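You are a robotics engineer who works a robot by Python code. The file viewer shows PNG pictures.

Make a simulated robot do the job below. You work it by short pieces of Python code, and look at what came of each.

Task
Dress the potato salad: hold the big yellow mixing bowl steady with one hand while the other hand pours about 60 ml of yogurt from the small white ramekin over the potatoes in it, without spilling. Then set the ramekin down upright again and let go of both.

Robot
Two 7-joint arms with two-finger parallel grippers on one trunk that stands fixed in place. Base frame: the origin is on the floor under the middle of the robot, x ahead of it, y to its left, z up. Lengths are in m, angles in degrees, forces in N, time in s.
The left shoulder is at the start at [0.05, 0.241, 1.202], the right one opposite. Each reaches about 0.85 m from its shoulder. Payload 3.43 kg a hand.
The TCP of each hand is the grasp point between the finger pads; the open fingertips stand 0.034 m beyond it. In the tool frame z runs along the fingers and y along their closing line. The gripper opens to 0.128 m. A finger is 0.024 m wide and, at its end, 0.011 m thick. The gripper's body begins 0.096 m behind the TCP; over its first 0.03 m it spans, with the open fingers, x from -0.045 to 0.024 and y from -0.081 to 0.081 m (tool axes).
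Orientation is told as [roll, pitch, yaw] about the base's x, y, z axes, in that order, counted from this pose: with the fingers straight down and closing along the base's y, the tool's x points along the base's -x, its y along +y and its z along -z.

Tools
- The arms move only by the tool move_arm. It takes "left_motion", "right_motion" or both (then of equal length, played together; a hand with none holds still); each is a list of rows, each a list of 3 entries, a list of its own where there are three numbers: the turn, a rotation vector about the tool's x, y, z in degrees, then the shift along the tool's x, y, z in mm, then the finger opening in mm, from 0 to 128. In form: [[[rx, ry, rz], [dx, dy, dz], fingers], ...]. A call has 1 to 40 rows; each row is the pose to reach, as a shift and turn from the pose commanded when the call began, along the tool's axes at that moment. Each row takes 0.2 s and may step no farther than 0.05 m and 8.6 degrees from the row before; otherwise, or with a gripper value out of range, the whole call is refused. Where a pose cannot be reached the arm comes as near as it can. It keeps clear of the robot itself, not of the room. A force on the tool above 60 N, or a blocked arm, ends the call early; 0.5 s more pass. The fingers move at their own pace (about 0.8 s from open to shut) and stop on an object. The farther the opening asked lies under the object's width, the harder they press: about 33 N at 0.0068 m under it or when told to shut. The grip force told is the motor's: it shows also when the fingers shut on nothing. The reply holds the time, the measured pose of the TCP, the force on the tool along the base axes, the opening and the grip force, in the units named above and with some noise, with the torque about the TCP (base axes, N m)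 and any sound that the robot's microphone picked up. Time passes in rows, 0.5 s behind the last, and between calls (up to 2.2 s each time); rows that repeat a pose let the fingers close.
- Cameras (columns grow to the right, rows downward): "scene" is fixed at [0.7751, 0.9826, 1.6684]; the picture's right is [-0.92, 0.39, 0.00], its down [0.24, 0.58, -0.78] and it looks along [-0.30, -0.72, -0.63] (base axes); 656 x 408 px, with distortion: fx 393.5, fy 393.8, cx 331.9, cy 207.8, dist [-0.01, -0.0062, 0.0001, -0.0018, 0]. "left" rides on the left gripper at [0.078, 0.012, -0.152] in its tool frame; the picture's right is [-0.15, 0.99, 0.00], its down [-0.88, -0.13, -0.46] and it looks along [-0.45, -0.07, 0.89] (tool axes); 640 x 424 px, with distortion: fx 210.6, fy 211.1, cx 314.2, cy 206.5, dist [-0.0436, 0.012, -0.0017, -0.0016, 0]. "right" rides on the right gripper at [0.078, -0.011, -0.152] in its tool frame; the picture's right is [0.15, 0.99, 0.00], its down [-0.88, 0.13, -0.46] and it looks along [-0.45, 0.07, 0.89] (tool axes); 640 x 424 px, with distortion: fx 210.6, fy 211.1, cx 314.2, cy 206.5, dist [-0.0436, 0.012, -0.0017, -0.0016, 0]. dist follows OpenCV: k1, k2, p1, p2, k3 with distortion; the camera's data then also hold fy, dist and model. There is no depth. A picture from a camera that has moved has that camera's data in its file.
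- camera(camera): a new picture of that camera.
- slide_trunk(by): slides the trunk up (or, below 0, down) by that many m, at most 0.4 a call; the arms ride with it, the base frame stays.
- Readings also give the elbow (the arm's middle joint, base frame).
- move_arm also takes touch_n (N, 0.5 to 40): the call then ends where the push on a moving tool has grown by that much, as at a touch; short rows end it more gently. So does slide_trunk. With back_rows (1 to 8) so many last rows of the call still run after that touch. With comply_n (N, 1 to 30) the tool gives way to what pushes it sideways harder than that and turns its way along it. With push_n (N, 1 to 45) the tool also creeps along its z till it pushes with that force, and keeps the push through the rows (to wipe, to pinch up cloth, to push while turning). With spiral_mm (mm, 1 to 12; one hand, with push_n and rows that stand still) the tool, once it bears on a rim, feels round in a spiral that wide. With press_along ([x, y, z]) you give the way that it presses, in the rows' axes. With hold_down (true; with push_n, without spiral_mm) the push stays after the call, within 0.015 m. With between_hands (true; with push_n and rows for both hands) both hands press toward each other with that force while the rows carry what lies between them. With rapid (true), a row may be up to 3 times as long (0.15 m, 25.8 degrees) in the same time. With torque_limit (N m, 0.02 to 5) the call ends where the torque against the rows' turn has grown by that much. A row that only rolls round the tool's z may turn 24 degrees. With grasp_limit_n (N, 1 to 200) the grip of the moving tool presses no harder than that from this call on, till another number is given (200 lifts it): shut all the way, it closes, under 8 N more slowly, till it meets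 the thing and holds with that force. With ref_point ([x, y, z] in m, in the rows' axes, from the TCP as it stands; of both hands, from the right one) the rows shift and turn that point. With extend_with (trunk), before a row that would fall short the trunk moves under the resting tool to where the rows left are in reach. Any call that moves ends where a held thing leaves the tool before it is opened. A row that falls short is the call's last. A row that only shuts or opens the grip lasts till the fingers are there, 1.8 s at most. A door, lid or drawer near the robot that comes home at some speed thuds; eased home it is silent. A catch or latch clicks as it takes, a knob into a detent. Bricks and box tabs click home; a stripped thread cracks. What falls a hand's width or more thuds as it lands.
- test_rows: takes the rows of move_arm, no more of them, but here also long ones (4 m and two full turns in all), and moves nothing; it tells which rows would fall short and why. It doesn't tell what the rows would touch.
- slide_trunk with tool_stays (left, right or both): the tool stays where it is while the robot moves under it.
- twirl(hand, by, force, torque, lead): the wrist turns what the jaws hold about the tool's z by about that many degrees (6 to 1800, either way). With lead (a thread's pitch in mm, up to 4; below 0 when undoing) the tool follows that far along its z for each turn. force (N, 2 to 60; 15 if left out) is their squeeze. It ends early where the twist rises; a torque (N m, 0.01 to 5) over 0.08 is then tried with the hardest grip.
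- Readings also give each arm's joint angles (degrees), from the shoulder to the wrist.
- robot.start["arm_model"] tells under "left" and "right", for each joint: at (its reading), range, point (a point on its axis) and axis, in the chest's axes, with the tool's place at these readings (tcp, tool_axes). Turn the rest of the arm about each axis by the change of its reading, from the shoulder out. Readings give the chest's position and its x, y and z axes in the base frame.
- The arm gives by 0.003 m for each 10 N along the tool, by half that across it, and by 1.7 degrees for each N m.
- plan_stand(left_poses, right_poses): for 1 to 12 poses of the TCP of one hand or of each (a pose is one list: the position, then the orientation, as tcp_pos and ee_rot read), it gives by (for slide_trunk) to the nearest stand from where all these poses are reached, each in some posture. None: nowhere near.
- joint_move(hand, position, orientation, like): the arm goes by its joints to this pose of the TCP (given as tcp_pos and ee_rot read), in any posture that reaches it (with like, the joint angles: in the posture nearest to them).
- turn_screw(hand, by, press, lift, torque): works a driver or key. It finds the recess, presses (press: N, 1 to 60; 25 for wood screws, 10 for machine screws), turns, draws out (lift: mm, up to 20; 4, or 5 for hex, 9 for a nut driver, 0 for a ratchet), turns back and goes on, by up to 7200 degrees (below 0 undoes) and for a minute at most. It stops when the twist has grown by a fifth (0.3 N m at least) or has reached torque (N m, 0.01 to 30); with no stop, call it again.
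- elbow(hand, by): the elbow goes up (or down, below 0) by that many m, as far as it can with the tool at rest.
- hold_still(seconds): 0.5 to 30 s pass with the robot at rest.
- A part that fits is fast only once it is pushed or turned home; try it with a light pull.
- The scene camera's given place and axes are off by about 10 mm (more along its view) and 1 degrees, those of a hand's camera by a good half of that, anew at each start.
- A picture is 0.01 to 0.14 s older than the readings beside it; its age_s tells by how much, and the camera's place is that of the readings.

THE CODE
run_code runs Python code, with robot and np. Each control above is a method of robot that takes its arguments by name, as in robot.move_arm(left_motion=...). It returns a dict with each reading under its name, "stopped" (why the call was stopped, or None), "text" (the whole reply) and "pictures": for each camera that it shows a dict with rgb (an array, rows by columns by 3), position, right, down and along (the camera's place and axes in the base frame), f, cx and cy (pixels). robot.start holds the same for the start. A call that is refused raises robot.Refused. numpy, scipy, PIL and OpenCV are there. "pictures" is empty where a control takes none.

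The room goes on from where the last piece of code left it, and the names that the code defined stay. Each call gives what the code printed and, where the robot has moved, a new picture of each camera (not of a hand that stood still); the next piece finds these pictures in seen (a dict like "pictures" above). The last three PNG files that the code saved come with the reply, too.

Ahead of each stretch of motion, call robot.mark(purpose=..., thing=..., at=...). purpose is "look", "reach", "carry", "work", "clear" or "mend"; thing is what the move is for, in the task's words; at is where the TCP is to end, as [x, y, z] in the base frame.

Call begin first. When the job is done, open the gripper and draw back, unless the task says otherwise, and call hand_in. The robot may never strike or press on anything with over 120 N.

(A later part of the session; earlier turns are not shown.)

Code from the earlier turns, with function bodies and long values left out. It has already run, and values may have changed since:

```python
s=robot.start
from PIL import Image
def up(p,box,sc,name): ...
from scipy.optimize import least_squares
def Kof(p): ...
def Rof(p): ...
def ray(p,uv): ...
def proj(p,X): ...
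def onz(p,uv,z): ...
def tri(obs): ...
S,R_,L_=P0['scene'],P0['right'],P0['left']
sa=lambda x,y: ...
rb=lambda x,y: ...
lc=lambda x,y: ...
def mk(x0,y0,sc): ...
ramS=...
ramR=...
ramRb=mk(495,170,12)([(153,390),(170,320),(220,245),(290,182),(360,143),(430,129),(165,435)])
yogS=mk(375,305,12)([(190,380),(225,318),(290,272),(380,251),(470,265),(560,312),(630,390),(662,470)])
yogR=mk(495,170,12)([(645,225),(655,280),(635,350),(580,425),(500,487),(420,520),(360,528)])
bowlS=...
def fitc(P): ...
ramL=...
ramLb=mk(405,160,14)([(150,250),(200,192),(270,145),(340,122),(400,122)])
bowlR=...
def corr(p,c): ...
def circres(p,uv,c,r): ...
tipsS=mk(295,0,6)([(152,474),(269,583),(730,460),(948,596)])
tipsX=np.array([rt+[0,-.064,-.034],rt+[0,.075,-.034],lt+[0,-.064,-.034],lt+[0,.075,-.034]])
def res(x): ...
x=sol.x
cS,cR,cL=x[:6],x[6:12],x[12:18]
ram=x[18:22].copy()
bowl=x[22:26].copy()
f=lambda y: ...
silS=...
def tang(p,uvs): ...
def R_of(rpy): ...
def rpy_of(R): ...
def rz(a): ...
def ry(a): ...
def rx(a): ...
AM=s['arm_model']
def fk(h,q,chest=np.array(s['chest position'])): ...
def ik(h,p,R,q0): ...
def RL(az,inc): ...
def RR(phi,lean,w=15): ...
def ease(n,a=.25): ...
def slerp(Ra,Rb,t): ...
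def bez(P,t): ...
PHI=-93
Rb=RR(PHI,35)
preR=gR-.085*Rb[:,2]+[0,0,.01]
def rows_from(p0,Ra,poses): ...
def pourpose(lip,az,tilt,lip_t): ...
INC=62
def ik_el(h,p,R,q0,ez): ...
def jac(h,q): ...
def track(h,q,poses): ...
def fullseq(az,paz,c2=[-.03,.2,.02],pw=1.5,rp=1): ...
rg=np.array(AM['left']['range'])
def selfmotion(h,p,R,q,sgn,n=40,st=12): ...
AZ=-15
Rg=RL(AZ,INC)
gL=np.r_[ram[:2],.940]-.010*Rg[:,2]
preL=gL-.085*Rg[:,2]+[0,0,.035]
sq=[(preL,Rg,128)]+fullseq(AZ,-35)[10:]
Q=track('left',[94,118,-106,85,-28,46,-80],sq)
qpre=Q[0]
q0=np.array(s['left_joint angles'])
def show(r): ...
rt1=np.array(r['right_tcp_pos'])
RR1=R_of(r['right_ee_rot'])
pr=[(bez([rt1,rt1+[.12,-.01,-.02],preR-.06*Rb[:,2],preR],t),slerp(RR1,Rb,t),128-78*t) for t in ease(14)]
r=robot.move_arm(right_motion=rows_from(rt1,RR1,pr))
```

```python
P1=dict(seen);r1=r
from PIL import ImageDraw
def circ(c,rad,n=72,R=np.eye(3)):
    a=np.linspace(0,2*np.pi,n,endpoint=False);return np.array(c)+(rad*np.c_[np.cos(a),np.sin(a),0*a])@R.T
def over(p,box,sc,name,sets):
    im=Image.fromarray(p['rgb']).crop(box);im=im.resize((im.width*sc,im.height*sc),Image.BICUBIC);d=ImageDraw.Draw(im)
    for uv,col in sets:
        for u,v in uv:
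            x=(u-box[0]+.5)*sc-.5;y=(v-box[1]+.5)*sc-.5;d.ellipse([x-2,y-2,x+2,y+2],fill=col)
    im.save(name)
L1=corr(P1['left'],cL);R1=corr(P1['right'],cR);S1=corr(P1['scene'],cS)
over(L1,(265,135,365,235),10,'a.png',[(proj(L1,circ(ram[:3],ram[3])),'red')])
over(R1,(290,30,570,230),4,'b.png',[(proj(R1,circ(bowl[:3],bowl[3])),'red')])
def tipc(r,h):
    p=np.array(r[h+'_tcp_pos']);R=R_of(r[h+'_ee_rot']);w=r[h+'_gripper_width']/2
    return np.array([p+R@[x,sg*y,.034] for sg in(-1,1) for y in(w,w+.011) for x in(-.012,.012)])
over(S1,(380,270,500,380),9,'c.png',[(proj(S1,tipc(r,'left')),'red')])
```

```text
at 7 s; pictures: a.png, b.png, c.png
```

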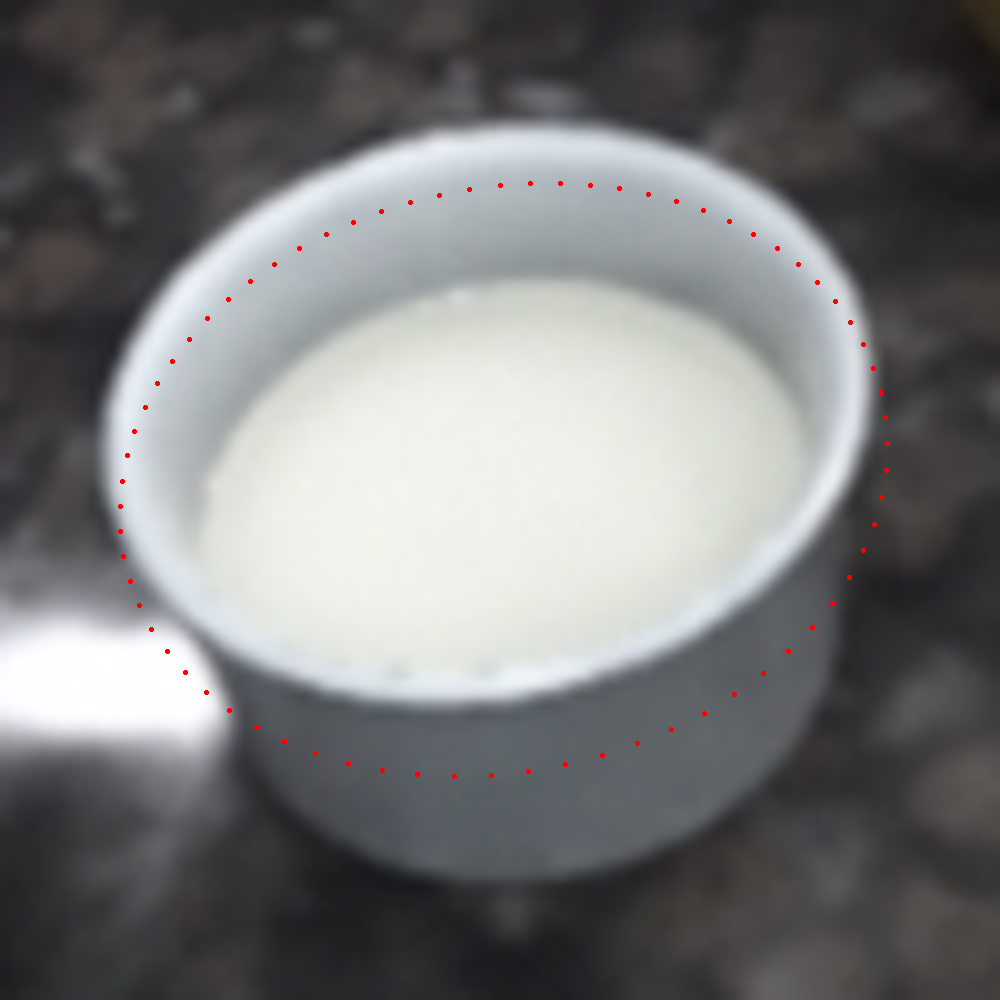

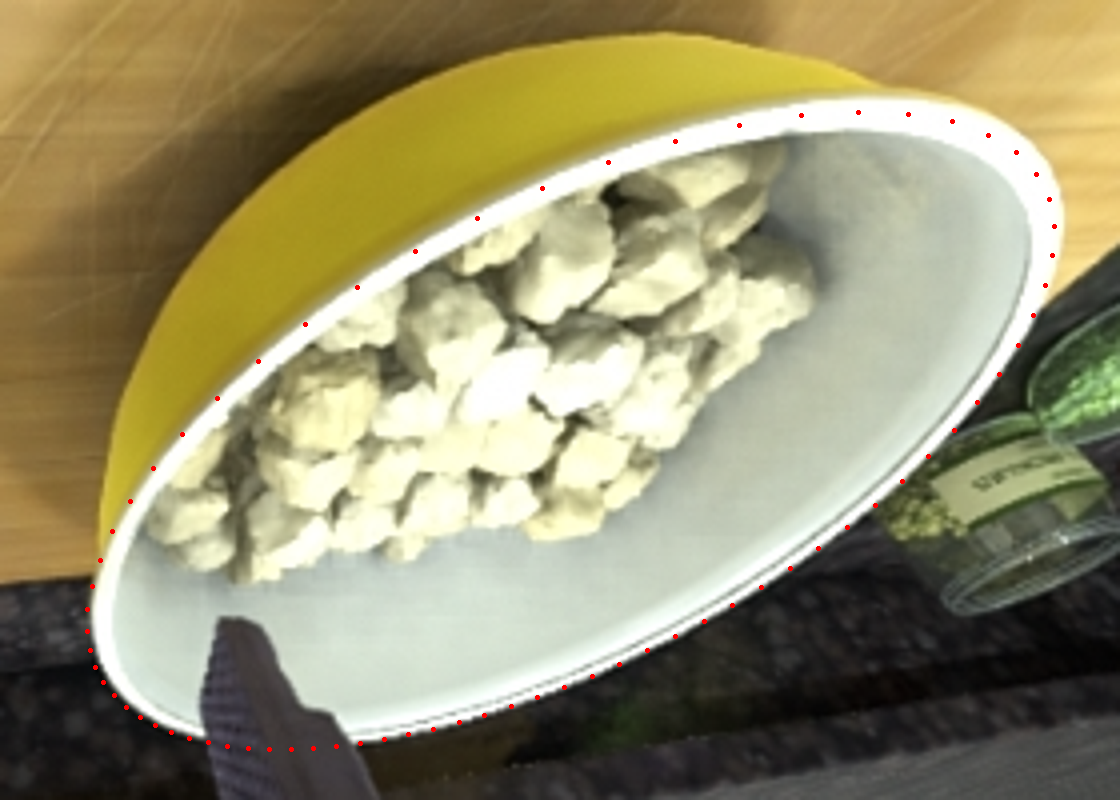

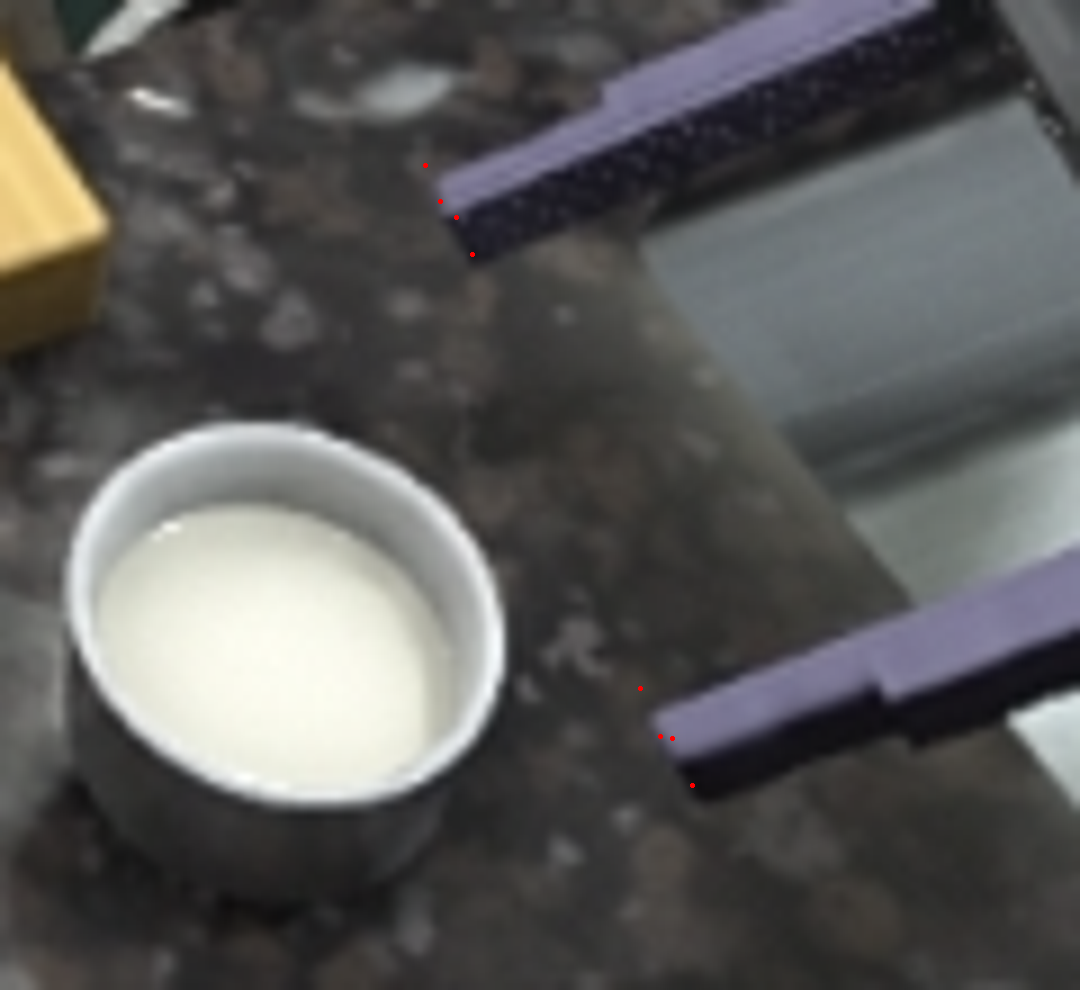

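```python
ramL1=mk(265,135,10)([(101,440),(120,350),(180,265),(280,187),(400,138),(540,119),(660,137),(770,190),(845,265),(877,360),(865,450),(810,550),(710,635),(580,688),(450,707),(320,695),(210,645),(130,560)])
ramL1b=mk(265,135,10)([(245,760),(300,820),(390,866),(500,883),(610,870),(720,820),(800,745),(835,660)])
yogL1=mk(265,135,10)([(197,540),(215,460),(280,380),(370,320),(460,286),(560,275),(660,292),(745,345),(795,415),(808,465)])
bowlR1=mk(290,30,4)([(90,610),(100,545),(145,468),(220,382),(330,290),(450,215),(580,155),(720,110),(860,88),(960,102),(1030,145),(1062,210),(1050,290),(1005,365),(930,452),(820,545),(700,620),(570,683),(450,724),(380,739),(180,738),(125,705)])
tipsS1=mk(380,270,9)([(462,238),(692,781)])
def tp(r,h,v): return np.array(r[h+'_tcp_pos'])+np.array(v)@R_of(r[h+'_ee_rot']).T
tipsX1=tp(r1,'left',[[0,.064,.034],[0,-.075,.034]])
tipsL=mk(160,100,3)([(253.5,287),(657,227)]);tipsLX=tp(s,'left',[[0,-.064,.034],[0,.064,.034]])
tipsR=mk(200,110,3)([(131,217),(546,274)]);tipsRX=tp(s,'right',[[0,-.064,.034],[0,.064,.034]])
pts=[[('S',sa(1007,659)),('R',rb(906,236)),('L1',np.array([401,162.5]))],[('S',sa(644,108)),('R',rb(127,111)),('L',lc(76,341))],[('S',sa(579,140)),('R',rb(175,210))],[('S',sa(672,399)),('L',lc(440,383))],[('S',sa(98,215)),('R1',np.array([222,182.]))],[('S',sa(197,940)),('L1',np.array([302.5,50]))]]
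def res(x):
    C={'S':corr(S,x[:6]),'R':corr(R_,x[6:12]),'L':corr(L_,x[12:18]),'R1':corr(P1['right'],x[6:12]),'L1':corr(P1['left'],x[12:18])}
    r=[x[:3]/.012,x[3:6]/.008,x[6:9]/.007,x[9:12]/.004,x[12:15]/.007,x[15:18]/.004]
    for k,X,uv in(('S',tipsX,tipsS),('S',tipsX1,tipsS1),('L',tipsLX,tipsL),('R',tipsRX,tipsR)): r.append((proj(C[k],X)-uv).ravel()/.7)
    for k,uv in(('S',ramS),('R',ramR),('L',ramL),('L1',ramL1)): r.append(circres(C[k],uv,x[18:21],x[21])/1)
    for k,uv in(('S',bowlS),('R',bowlR),('R1',bowlR1)): r.append(circres(C[k],uv,x[22:25],x[25])/1)
    for i,o in enumerate(pts):
        for k,uv in o: r.append((proj(C[k],x[26+3*i:29+3*i])[0]-uv)/1)
    r.append((x[[31,40,43]]-x[28])/.001)
    return np.concatenate(r)
sol=least_squares(res,np.r_[x[:38],.86,-.16,.95,.87,.5,.95]);x=sol.x
print(x[:18].reshape(3,6),x[18:22],x[22:26],x[26:].reshape(-1,3),sol.cost,sol.fun[18:38])
print(np.sqrt(np.diag(np.linalg.inv(sol.jac.T@sol.jac)))[18:32])
cS,cR,cL=x[:6],x[6:12],x[12:18]
Sc,Rc,Lc=corr(S,cS),corr(R_,cR),corr(L_,cL);L1=corr(P1['left'],cL);R1=corr(P1['right'],cR)
ram=x[18:22].copy();bowl=x[22:26].copy()
o=least_squares(lambda y:np.concatenate([circres(c,u,np.r_[ram[:2],y[0]],y[1]) for c,u in((Rc,ramRb),(Lc,ramLb),(L1,ramL1b))]),[.91,.045]);print('bottom',o.x,o.fun)
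o=least_squares(lambda y:np.concatenate([circres(c,u,np.r_[ram[:2],y[0]],y[1]) for c,u in((Rc,yogR),(Sc,yogS),(L1,yogL1))]),[.94,.045]);print('yog',o.x,o.fun)
silR1=mk(290,30,4)([(101,500),(115,410),(150,320),(210,238),(300,158),(400,93),(520,50),(650,32),(760,46),(850,75)])
print(tang(R1,silR1).min(0),tang(Sc,silS).min(0))
```

```text
[[-0.0011  0.0015 -0.0013  0.0023 -0.0047  0.0067]
 [ 0.0073 -0.0037  0.0017  0.0009  0.0006  0.0072]
 [ 0.001   0.0014  0.0061  0.0041  0.0047  0.0034]] [0.4418 0.6179 0.9622 0.0493] [0.7085 0.1438 1.0747 0.1396] [[ 0.4197  0.5038  0.9507]
 [ 0.4136 -0.1432  0.9507]
 [ 0.4833 -0.104   0.9595]
 [ 0.5209  0.224   0.9558]
 [ 0.8609 -0.1496  0.9511]
 [ 0.8673  0.4977  0.9507]] 22.07478612308811 [-0.2773 -0.7358  0.1312 -0.3676  0.7474 -0.0034  1.1031  0.2982  0.2562  0.0505 -0.7463 -0.7055  0.9659 -0.5576 -0.6472  0.67    1.4183  0.3131
 -1.386  -0.4082]
[0.0008 0.0005 0.0009 0.0003 0.0009 0.0007 0.0007 0.0005 0.0013 0.0013 0.0013 0.0019 0.0021 0.0016]
bottom [0.9156 0.0452] [-0.1021  0.0801  0.1508 -0.0512 -0.343  -0.2125 -0.0314 -0.0855  0.1652  0.3048  0.3103  0.4147 -0.2186 -0.0743  0.115   0.1708 -0.0522 -0.1556
 -0.286   0.2515]
yog [0.9406 0.0413] [-0.5724 -0.0281  0.1668  0.162   0.0112 -0.1404 -0.3399  0.0251 -0.0458 -0.008  -0.118   0.007   0.1373  0.2571  0.0621 -0.3633 -0.3657  0.2931
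  0.4527  0.1205 -0.1756 -0.3916  0.0113  0.2818  0.4399]
[0.084  0.0989 0.1137 0.1242 0.1263 0.129  0.1324 0.1357] [0.0819 0.1016 0.1163 0.1262 0.1289 0.132  0.1338 0.1368]
at 7 s; pictures: none, as the robot has not moved
```

```python
cmd={'left':(preL.copy(),Rg.copy()),'right':(preR.copy(),Rb.copy())}
def go(left=None,right=None,**k):
    a={}
    if left:a['left_motion']=rows_from(*cmd['left'],left)
    if right:a['right_motion']=rows_from(*cmd['right'],right)
    r=robot.move_arm(**a,**k)
    for h,pp in(('left',left),('right',right)):
        if pp: cmd[h]=(np.array(pp[-1][0]),pp[-1][1]) if not r['stopped'] else (np.array(r[h+'_tcp_pos']),R_of(r[h+'_ee_rot']))
    return r
def brief(r):
    print('t',r['clock'],'stopped',r['stopped'])
    for h in('left','right'): print(' ',h,r[h+'_tcp_pos'],r[h+'_ee_rot'],'F',r[h+'_wrist_force'],'T',r[h+'_torque'],r[h+'_gripper_width'],r[h+'_finger_force'],r[h+'_joint angles'])
    for l in r['text'].split('\n'):
        if not l.startswith(('left_','right_','clock','chest','trunk')) or 'mean' in l: print('  ',l)
gL=np.r_[ram[:2],.944]-.010*Rg[:,2]
gR=np.r_[bowl[:2]+.1325*rz(PHI)[:2,0],bowl[2]-.017]-.015*Rb[:,2]
robot.mark(purpose='reach',thing='big yellow mixing bowl (right hand) and small white ramekin (left hand)',at=gR.round(3).tolist())
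E=ease(8,.4)
r=go(left=[(bez([preL,gL-.04*Rg[:,2]+[0,0,.005],gL],t),Rg,128) for t in E],right=[(bez([preR,gR-.04*Rb[:,2],gR],t),Rb,50) for t in E]);brief(r)
print(gL,gR)
if not r['stopped'] and np.linalg.norm(r['right_wrist_force'])<3:
    robot.mark(purpose='work',thing='big yellow mixing bowl: hold it steady',at=gR.round(3).tolist())
    r=go(right=[(gR,Rb,0)]*3,grasp_limit_n=16);brief(r)
```

```text
t 9.4 stopped None
  left [0.4338, 0.6206, 0.9496] [-0.6, 61.9, 164.4] F [0.1, 0.7, 0.0] T [-0.01, -0.01, 0.02] 0.128 0.0 [101.1, 105.2, -123.9, 80.9, -15.4, 34.9, -91.4]
  right [0.692, 0.0085, 1.0687] [18.2, -33.5, -13.2] F [-0.5, 0.1, -0.6] T [0.04, -0.01, 0.02] 0.0507 0.0 [107.1, 5.4, -111.3, 60.1, -89.8, 51.9, -112.5]
   left joints allow a turn about the tool's z of: [110.0, -290.0]
   right joints allow a turn about the tool's z of: [280.0, -60.0]
[0.4333 0.6202 0.9487] [0.6928 0.0087 1.0695]
t 12.1 stopped None
  left [0.4332, 0.6204, 0.9482] [-0.5, 61.8, 164.5] F [0.6, 0.0, -0.3] T [0.04, -0.02, 0.01] 0.128 0.1 [101.1, 105.2, -124.0, 80.8, -15.4, 35.0, -91.5]
  right [0.6933, 0.014, 1.0695] [17.7, -33.4, -13.3] F [4.5, 7.1, 0.9] T [-0.32, 0.1, -0.31] 0.008 19.0 [107.1, 4.2, -111.2, 58.8, -89.5, 52.7, -112.5]
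   left_mean force: [0.03, 0.18, -0.01]
   right_mean force: [0.97, 2.7, 0.7]
   right joints allow a turn about the tool's z of: [280.0, -60.0]
at 12 s; pictures: scene, right, left
```

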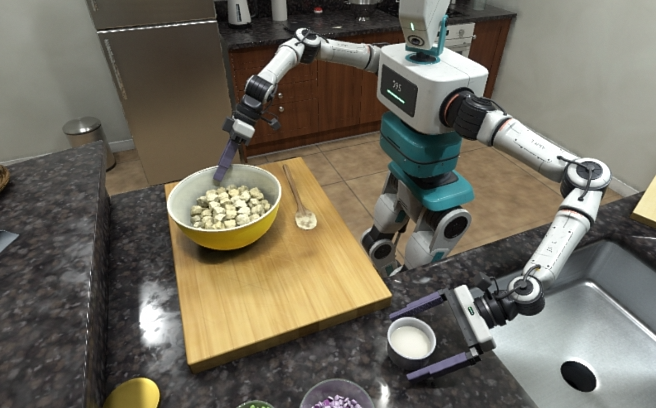

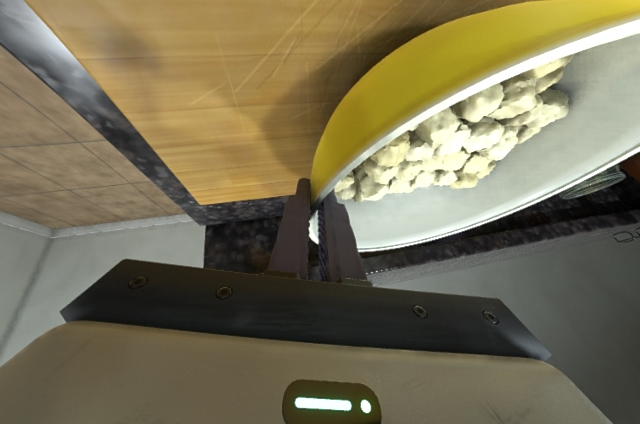

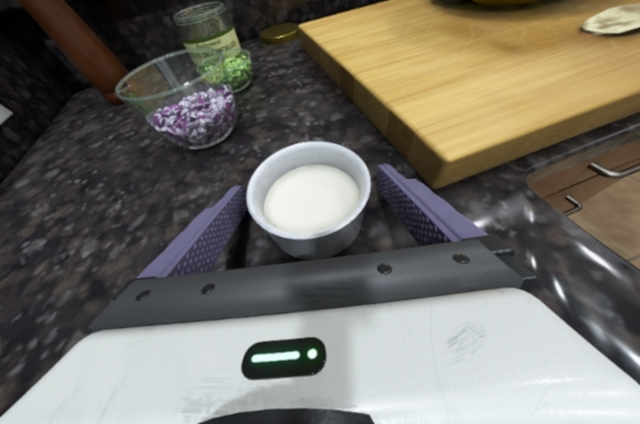

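```python
P2=dict(seen);r2=r
from scipy.ndimage import map_coordinates,gaussian_filter1d
def edges(img,uv,ctr,rng=4,sign=-1):
    t=np.roll(uv,-1,0)-np.roll(uv,1,0);n=np.c_[t[:,1],-t[:,0]];n/=np.linalg.norm(n,axis=1)[:,None]
    n*=np.sign(((uv-ctr)*n).sum(1))[:,None];ss=np.arange(-rng,rng+.01,.1);out=[];st=[]
    for p,d in zip(uv,n):
        q=p+ss[:,None]*d;v=map_coordinates(img,[q[:,1],q[:,0]],order=3,mode='nearest');g=sign*gaussian_filter1d(v,5,order=1);i=g.argmax();out.append(q[i]);st.append(g[i]*10)
    return np.array(out),np.array(st)
L2=corr(P2['left'],cL)
g=L2['rgb'].astype(float).mean(2)
uv=proj(L2,circ(ram[:3],ram[3]));e,st=edges(g,uv,uv.mean(0))
o=least_squares(lambda y:circres(L2,e,y,ram[3]),ram[:3],loss='soft_l1',f_scale=.3);print(o.x,np.std(o.fun),R_of(r['left_ee_rot']).T@(o.x-r['left_tcp_pos']))
rim2=o.x.copy();e2=e
over(L2,(235,130,385,270),7,'a.png',[(e,'red'),(proj(L2,circ(np.r_[rim2[:2],rim2[2]-.0216],.0413)),'blue')])
S2=corr(P2['scene'],cS)
over(S2,(160,130,290,260),7,'b.png',[(proj(S2,circ(bowl[:3],bowl[3])),'red')])
```

```text
[0.4441 0.6161 0.9587] 0.16976975735859492 [0.0147 0.0013 0.0053]
at 12 s; pictures: a.png, b.png
```

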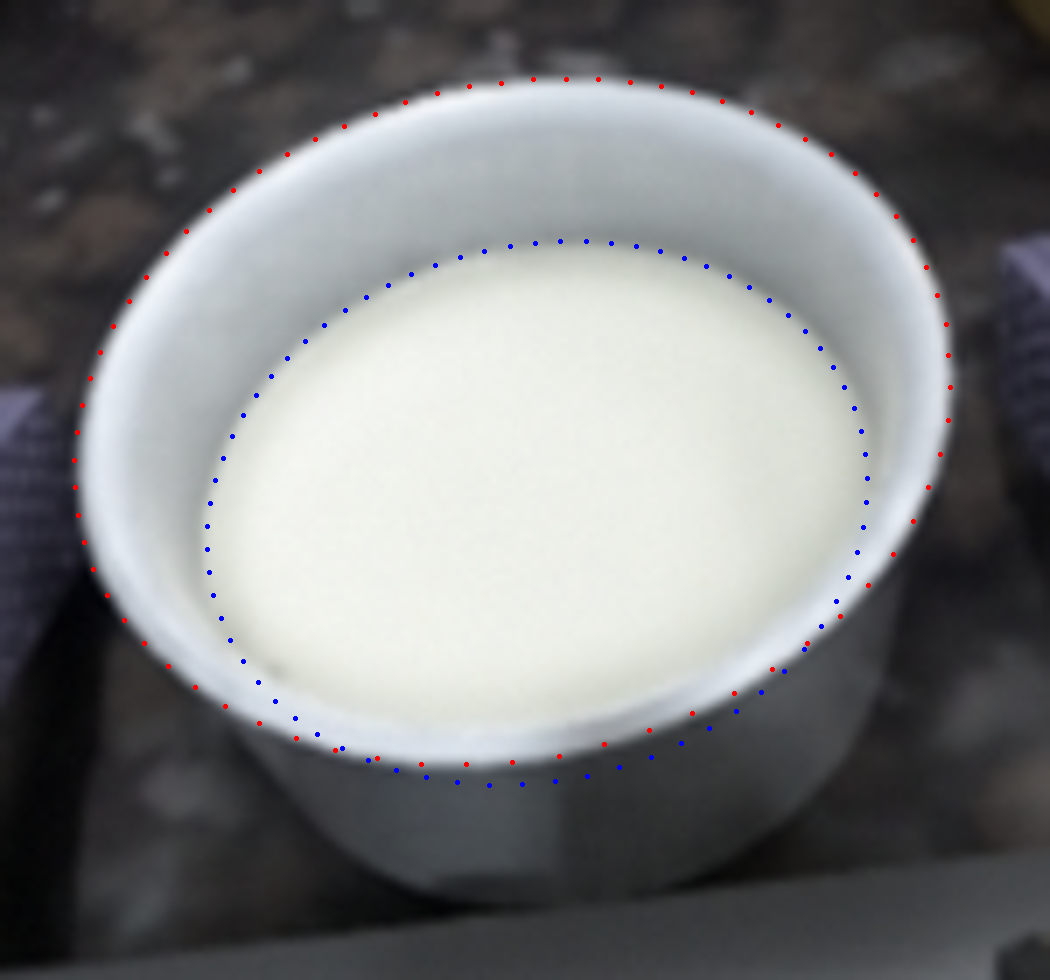

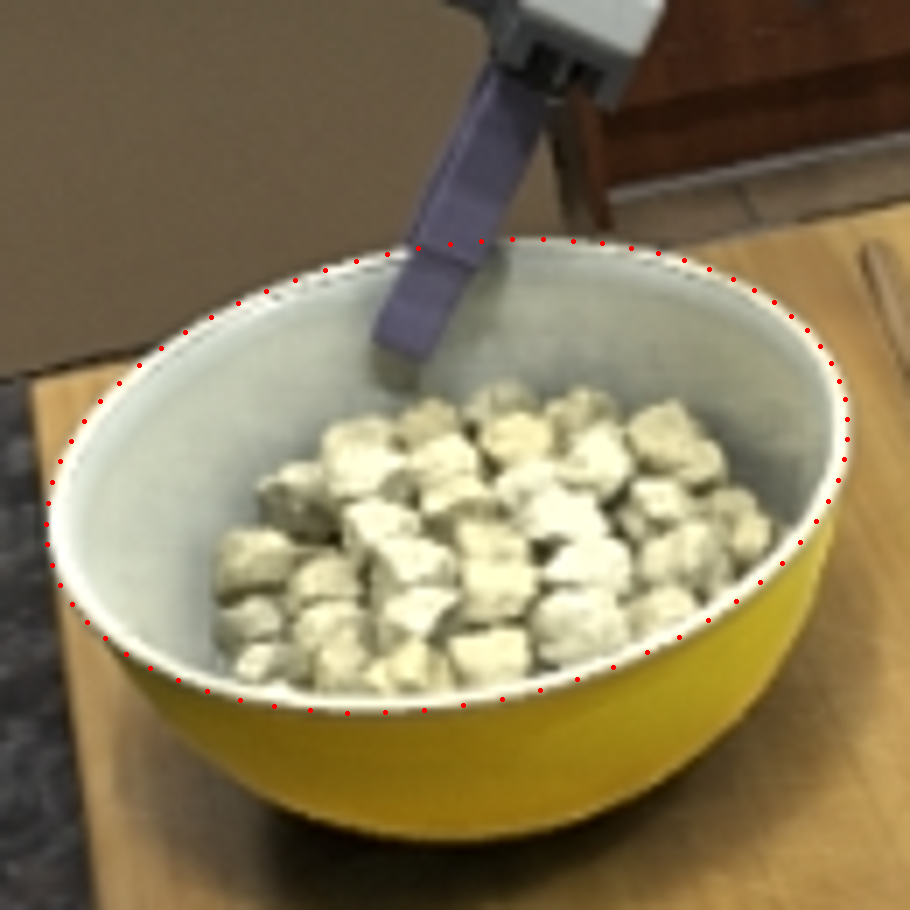

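```python
robot.mark(purpose='reach',thing='small white ramekin',at=gL.round(3).tolist())
gR2=gR+[.001,.004,0]
r=go(left=[(gL,Rg,w) for w in(112,102,94,84,84,84)],right=[(gR+(gR2-gR)*t,Rb,0) for t in(.4,.8,1,1,1,1)]);brief(r)
```

```text
t 13.6 stopped None
  left [0.4329, 0.6201, 0.9485] [-0.4, 61.9, 164.6] F [0.7, -0.2, 0.3] T [-0.01, 0.0, -0.03] 0.0949 31.8 [101.2, 105.2, -124.1, 80.7, -15.3, 35.1, -91.6]
  right [0.6933, 0.014, 1.0695] [17.7, -33.4, -13.3] F [0.9, 3.3, 1.2] T [-0.13, 0.09, -0.18] 0.008 18.8 [107.0, 4.0, -111.1, 58.4, -89.4, 52.8, -112.7]
   left_mean force: [0.05, -0.76, 0.33]
   right_mean force: [0.14, 2.8, 2.19]
   left joints allow a turn about the tool's z of: [110.0, -290.0]
   right joints allow a turn about the tool's z of: [280.0, -60.0]
at 14 s; pictures: scene, left
```

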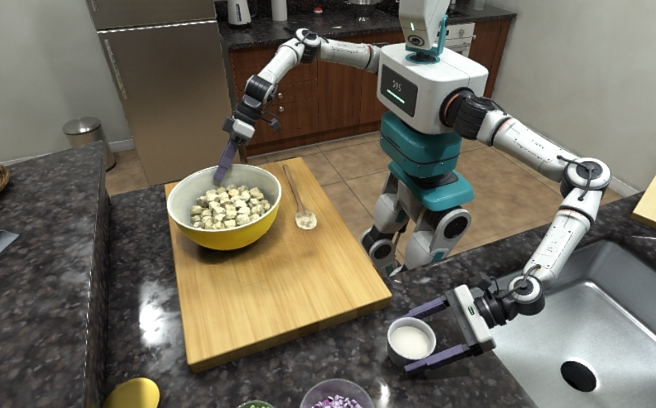

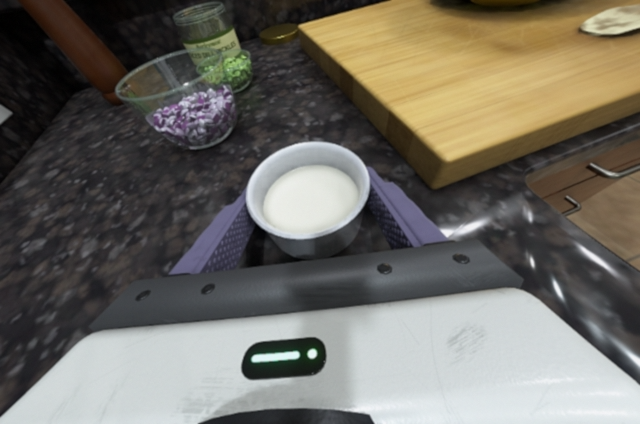

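```python
P3=dict(seen);r3=r
Rm=R_of(r['left_ee_rot']);pm=np.array(r['left_tcp_pos'])
rim_t=Rm.T@(ram[:3]-pm);up_t=Rm.T@[0,0,1.]
lip_t=Rg.T@(ram[:3]+.047*rz(AZ)[:,0]-gL)
LIP=np.array([.683,.170,1.102]);PAZ=-35;G=84
def vol(t,H=.044,r0=.040,r1=.0445,head=0):
    z=(np.arange(200)+.5)/200*H;rr=r0+(r1-r0)*z/H;t=np.radians(t)
    x0=np.clip((r1+((z-H)*np.cos(t)-head)/np.sin(t))/rr,-1,1)
    return (rr**2*(np.arccos(x0)-x0*np.sqrt(1-x0**2))).mean()*H*1e6
print('V0',np.pi*.041**2*.021*1e6)
for t in range(20,66,5): print(t,round(vol(t)),round(vol(t,head=.003)),round(vol(t,head=.006)))
pa,Ra_=pourpose(LIP+[0,0,.05],PAZ,0,lip_t)
carry=[(bez([gL,gL+[0,0,.2],pa+[-.09,.17,.03],pa],t),slerp(Rg,Ra_,t),G) for t in ease(24,.35)]
sq=carry+[(*pourpose(LIP+[0,0,.05*max(0,1-t/28)],PAZ,t,lip_t),G) for t in range(5,66,5)]
print(robot.test_rows(left_motion=rows_from(*cmd['left'],sq))['text'])
def handpts(p,R,w):
    B=[(-.03,.03,-.085,.085,-.15,-.096),(-.05,0,-.025,.025,-.15,-.1),(-.04,.04,-.04,.04,-.28,-.15),(.04,.1,-.03,.03,-.18,-.13),(-.012,.012,w/2,w/2+.018,-.096,.034),(-.012,.012,-w/2-.018,-w/2,-.096,.034)]
    X=np.concatenate([np.stack(np.meshgrid(*[np.linspace(b[2*i],b[2*i+1],7) for i in range(3)]),-1).reshape(-1,3) for b in B]);return p+X@R.T
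from scipy.spatial import cKDTree
T=cKDTree(handpts(gR2,Rb,.008));TB=cKDTree(circ(bowl[:3],bowl[3]-.003,200))
rp=np.concatenate([circ(np.r_[ram[:2],z],rr) for z,rr in((.912,.046),(.912,.03),(.912,.015),(.937,.047),(.962,.049))]);rp_t=(rp-gL)@Rg
Q=track('left',r['left_joint angles'],sq[:-2])
for i,(p,R,g) in enumerate(sq[:-2]):
    if i>13: H=handpts(p,R,.095);print(i+1,T.query(H)[0].min().round(3),TB.query(H)[0].min().round(3),TB.query(p+rp_t@R.T)[0].min().round(3),Q[i].round(0))
print(max(np.linalg.norm(np.diff([c[0] for c in carry],axis=0),axis=1)))
```

```text
V0 110.9013622643733
20 152 170 187
25 127 145 163
30 101 119 138
35 79 95 113
40 61 76 91
45 47 60 73
50 36 47 59
55 27 36 47
60 19 28 37
65 13 21 29
left hand would fall short: row 37 (row 37: the arm is stretched; short by 0.007 m and 7.0 degrees; no clear posture reaches the last pose from here; it does with the tool turned by [5.0, -30.0, -1.0] degrees about the base axes; with extend_with the robot looks for a place from which the rows are in reach)
15 0.239 0.117 0.108 [ 85.  89. -75. 106. -71.  40. -18.]
16 0.205 0.09 0.077 [ 86.  85. -75. 106. -77.  39. -12.]
17 0.172 0.067 0.05 [ 86.  80. -75. 106. -82.  39.  -6.]
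18 0.14 0.051 0.037 [ 87.  75. -76. 105. -86.  39.  -2.]
19 0.112 0.046 0.036 [ 87.  70. -76. 104. -90.  39.   2.]
20 0.088 0.043 0.033 [ 87.  66. -77. 103. -93.  39.   4.]
21 0.07 0.042 0.031 [ 87.  63. -77. 101. -95.  39.   6.]
22 0.058 0.047 0.029 [ 87.  61. -78. 100. -96.  38.   7.]
23 0.052 0.051 0.028 [ 87.  59. -78.  99. -97.  38.   8.]
24 0.05 0.053 0.028 [ 87.  59. -78.  99. -97.  38.   8.]
25 0.053 0.047 0.027 [ 90.  57. -79.  97. -95.  44.   7.]
26 0.057 0.042 0.025 [ 92.  54. -79.  94. -93.  50.   6.]
27 0.062 0.037 0.023 [ 94.  52. -80.  91. -91.  56.   5.]
28 0.064 0.033 0.02 [ 96.  49. -81.  87. -90.  62.   4.]
29 0.066 0.029 0.018 [ 97.  45. -82.  83. -89.  67.   3.]
30 0.066 0.028 0.019 [ 99.  42. -83.  77. -87.  72.   2.]
31 0.063 0.028 0.023 [101.  37. -84.  71. -86.  78.   0.]
32 0.06 0.03 0.027 [103.  32. -85.  64. -85.  84.  -2.]
33 0.057 0.032 0.031 [104.  27. -86.  55. -84.  89.  -5.]
34 0.054 0.035 0.035 [105.  20. -87.  44. -84.  94.  -9.]
35 0.052 0.038 0.038 [106.  11. -89.  29. -84. 100. -16.]
0.034989765923088674
at 14 s; pictures: scene
```

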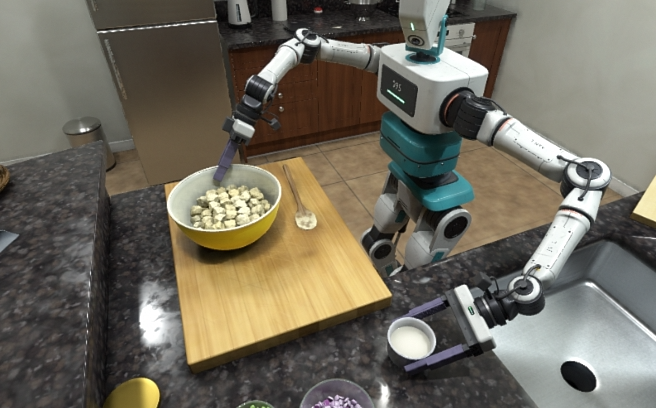

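```python
robot.mark(purpose='carry',thing='small white ramekin',at=pa.round(3).tolist())
r=go(left=carry);brief(r)
robot.mark(purpose='look',thing='small white ramekin: weigh it before pouring',at=pa.round(3).tolist())
r=robot.hold_still(seconds=3);brief(r);W0=r
```

```text
t 18.9 stopped None
  left [0.6372, 0.2035, 1.1388] [-0.1, 62.0, 144.8] F [-1.1, -0.3, -2.6] T [0.05, 0.01, -0.02] 0.0949 32.0 [87.1, 58.9, -77.7, 99.0, -96.9, 38.1, 7.6]
  right [0.6935, 0.0139, 1.0695] [17.7, -33.4, -13.3] F [-0.6, 2.9, 2.8] T [-0.05, -0.02, -0.05] 0.008 18.8 [107.0, 4.0, -111.1, 58.4, -89.3, 52.8, -112.8]
   left joints allow a turn about the tool's z of: [180.0, -160.0]
t 21.9 stopped None
  left [0.6372, 0.2035, 1.1391] [-0.1, 62.0, 144.8] F [-0.1, 0.3, -2.6] T [-0.01, 0.01, -0.03] 0.0948 32.4 [87.1, 58.9, -77.7, 98.9, -96.9, 38.1, 7.6]
  right [0.6935, 0.0139, 1.0695] [17.7, -33.5, -13.2] F [0.3, 3.2, 2.7] T [-0.12, 0.16, -0.08] 0.0079 18.9 [107.0, 4.1, -111.1, 58.4, -89.3, 52.8, -112.9]
   left_mean force: [0.05, -0.1, -2.78]
   right_mean force: [0.18, 3.18, 2.7]
at 22 s; pictures: scene, left
```

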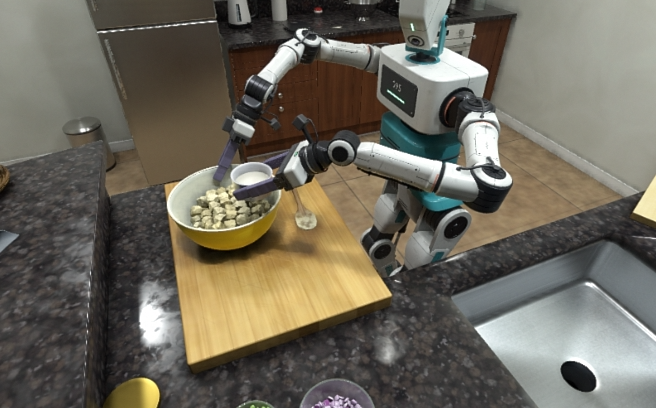

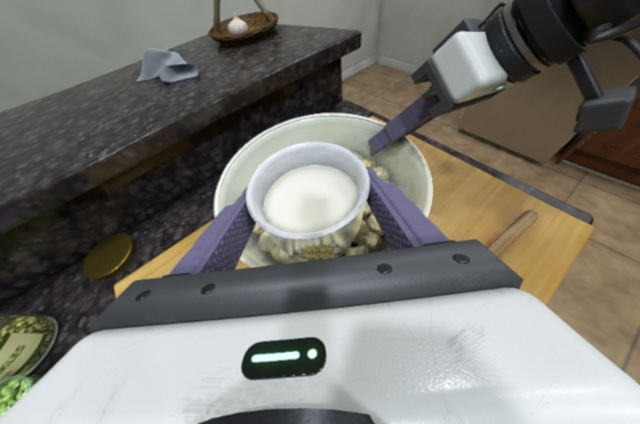

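```python
P4=dict(seen);r4=r
def pp(t):
    u=min(1,max(0,t/32));return (*pourpose(LIP+[0,0,.05*(1-u)],PAZ,t,lip_t),G)
robot.mark(purpose='work',thing='pour yogurt from the ramekin over the potatoes',at=pp(34)[0].round(3).tolist())
r=go(left=[pp(34*np.sin(t*np.pi/2)**1.3) for t in np.arange(1,19)/18]);brief(r)
cam=lambda n:robot.camera(camera=n)['pictures'][n]
def looks():
    global PL,PR
    PL=cam('left');PR=cam('right')
    up(PL,(225,110,395,280),6,'a.png')
    Image.fromarray(PR['rgb'][::-1,::-1][120:424,0:400]).resize((1200,912),Image.BICUBIC).save('b.png')
looks()
```

```text
t 25.9 stopped None
  left [0.6398, 0.2014, 1.1217] [0.3, 27.9, 145.0] F [1.4, -0.5, -3.0] T [0.02, 0.01, -0.01] 0.0948 31.6 [100.6, 38.0, -83.7, 72.3, -85.7, 76.8, 0.3]
  right [0.6936, 0.0139, 1.0695] [17.7, -33.5, -13.2] F [1.2, 2.7, 2.4] T [-0.11, -0.08, -0.14] 0.0079 18.9 [107.0, 4.1, -111.1, 58.5, -89.4, 52.7, -112.9]
   left joints allow a turn about the tool's z of: [170.0, -170.0]
at 26 s; pictures: scene, left, a.png, b.png
```

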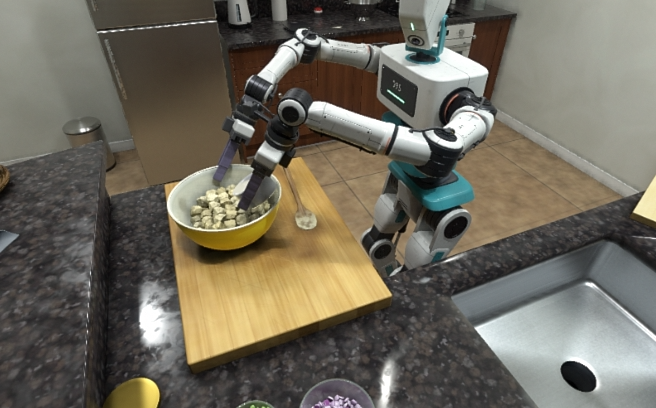

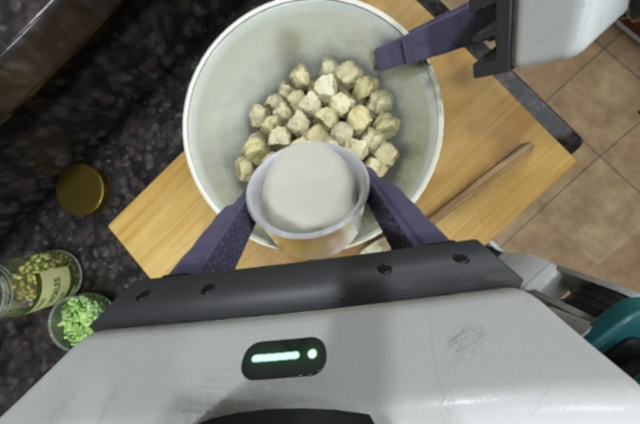

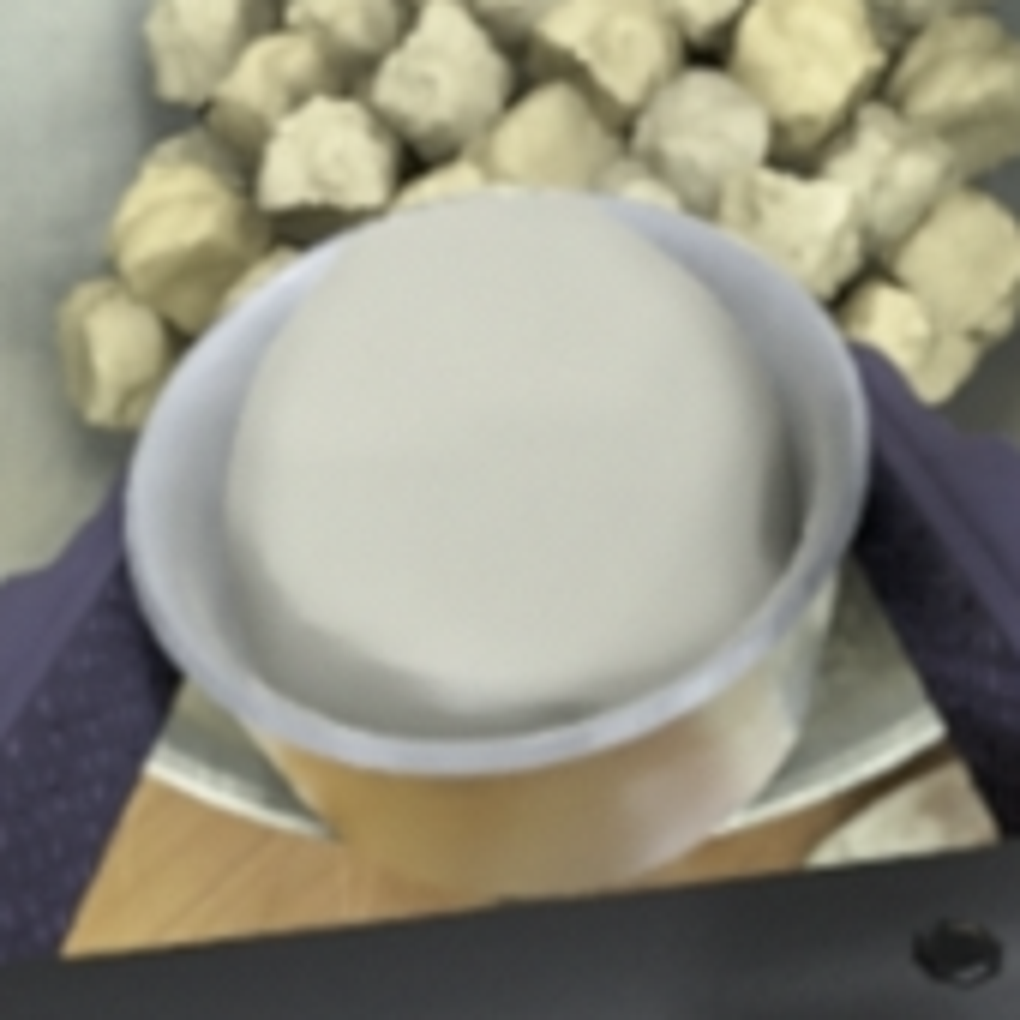

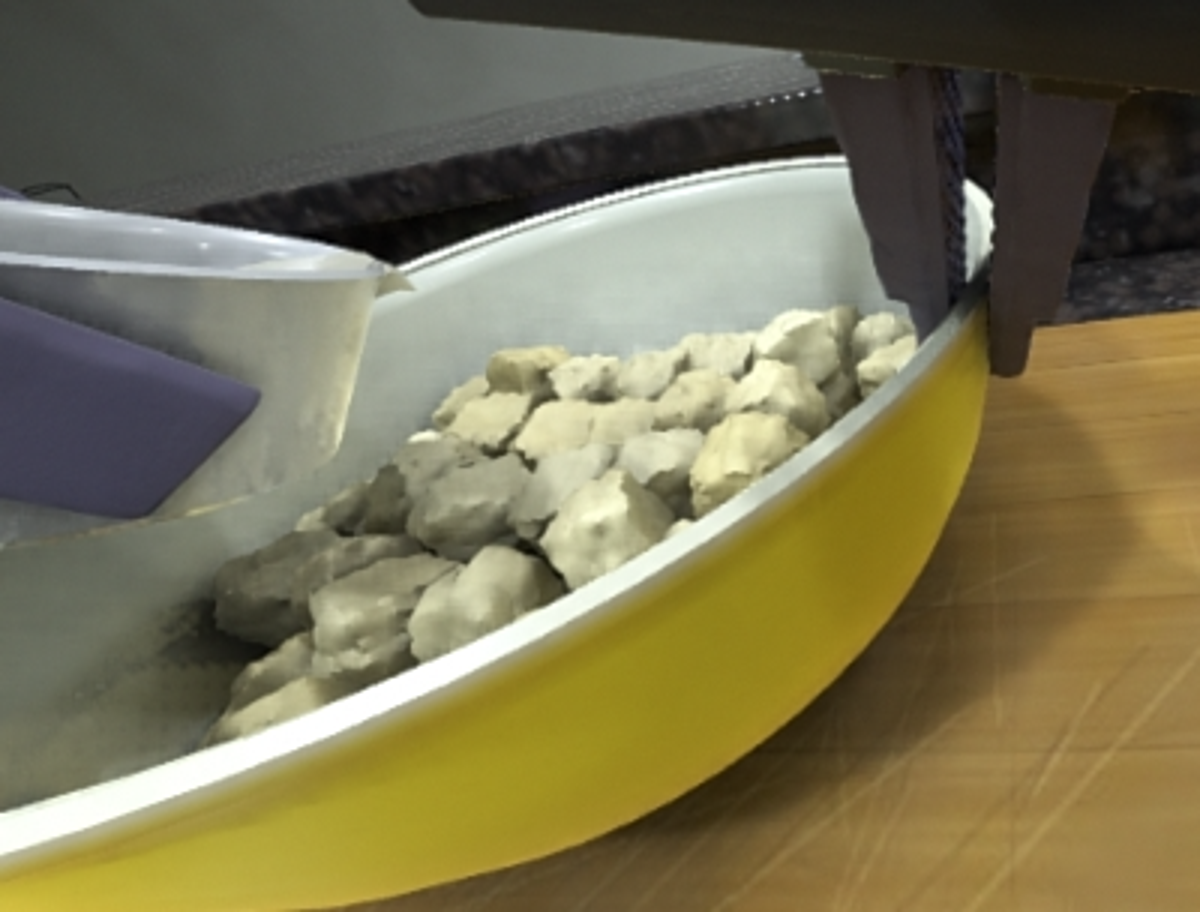

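```python
PL34=PL
robot.mark(purpose='work',thing='pour yogurt from the ramekin over the potatoes',at=pp(45)[0].round(3).tolist())
r=go(left=[pp(34+11*t) for t in ease(12)]);brief(r)
PRa=cam('right');Image.fromarray(PRa['rgb'][::-1,::-1][120:424,0:400]).resize((1200,912),Image.BICUBIC).save('c.png')
r=robot.hold_still(seconds=3);brief(r)
looks()
```

```text
t 28.4 stopped None
  left [0.6435, 0.1984, 1.1322] [0.2, 17.2, 145.1] F [0.5, -0.2, -2.8] T [0.0, 0.01, -0.02] 0.0948 31.5 [104.1, 27.2, -85.8, 55.8, -83.7, 88.8, -5.1]
  right [0.6936, 0.0138, 1.0695] [17.7, -33.5, -13.2] F [1.9, 3.7, 1.9] T [-0.07, -0.04, -0.12] 0.0079 18.8 [106.9, 4.1, -111.1, 58.5, -89.4, 52.7, -112.9]
   left joints allow a turn about the tool's z of: [160.0, -180.0]
t 32.2 stopped None
  left [0.6436, 0.1983, 1.1322] [0.2, 17.2, 145.1] F [0.3, -0.7, -2.3] T [0.01, 0.01, 0.06] 0.0948 31.4 [104.1, 27.2, -85.8, 55.9, -83.7, 88.7, -5.0]
  right [0.6937, 0.0138, 1.0695] [17.7, -33.5, -13.1] F [0.8, 3.2, 4.2] T [-0.08, 0.07, -0.07] 0.0079 18.7 [106.9, 4.1, -111.1, 58.5, -89.4, 52.7, -113.0]
   left_mean force: [-0.08, 0.0, -2.53]
   right_mean force: [0.55, 3.05, 2.8]
at 33 s; pictures: scene, left, c.png, a.png, b.png
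```

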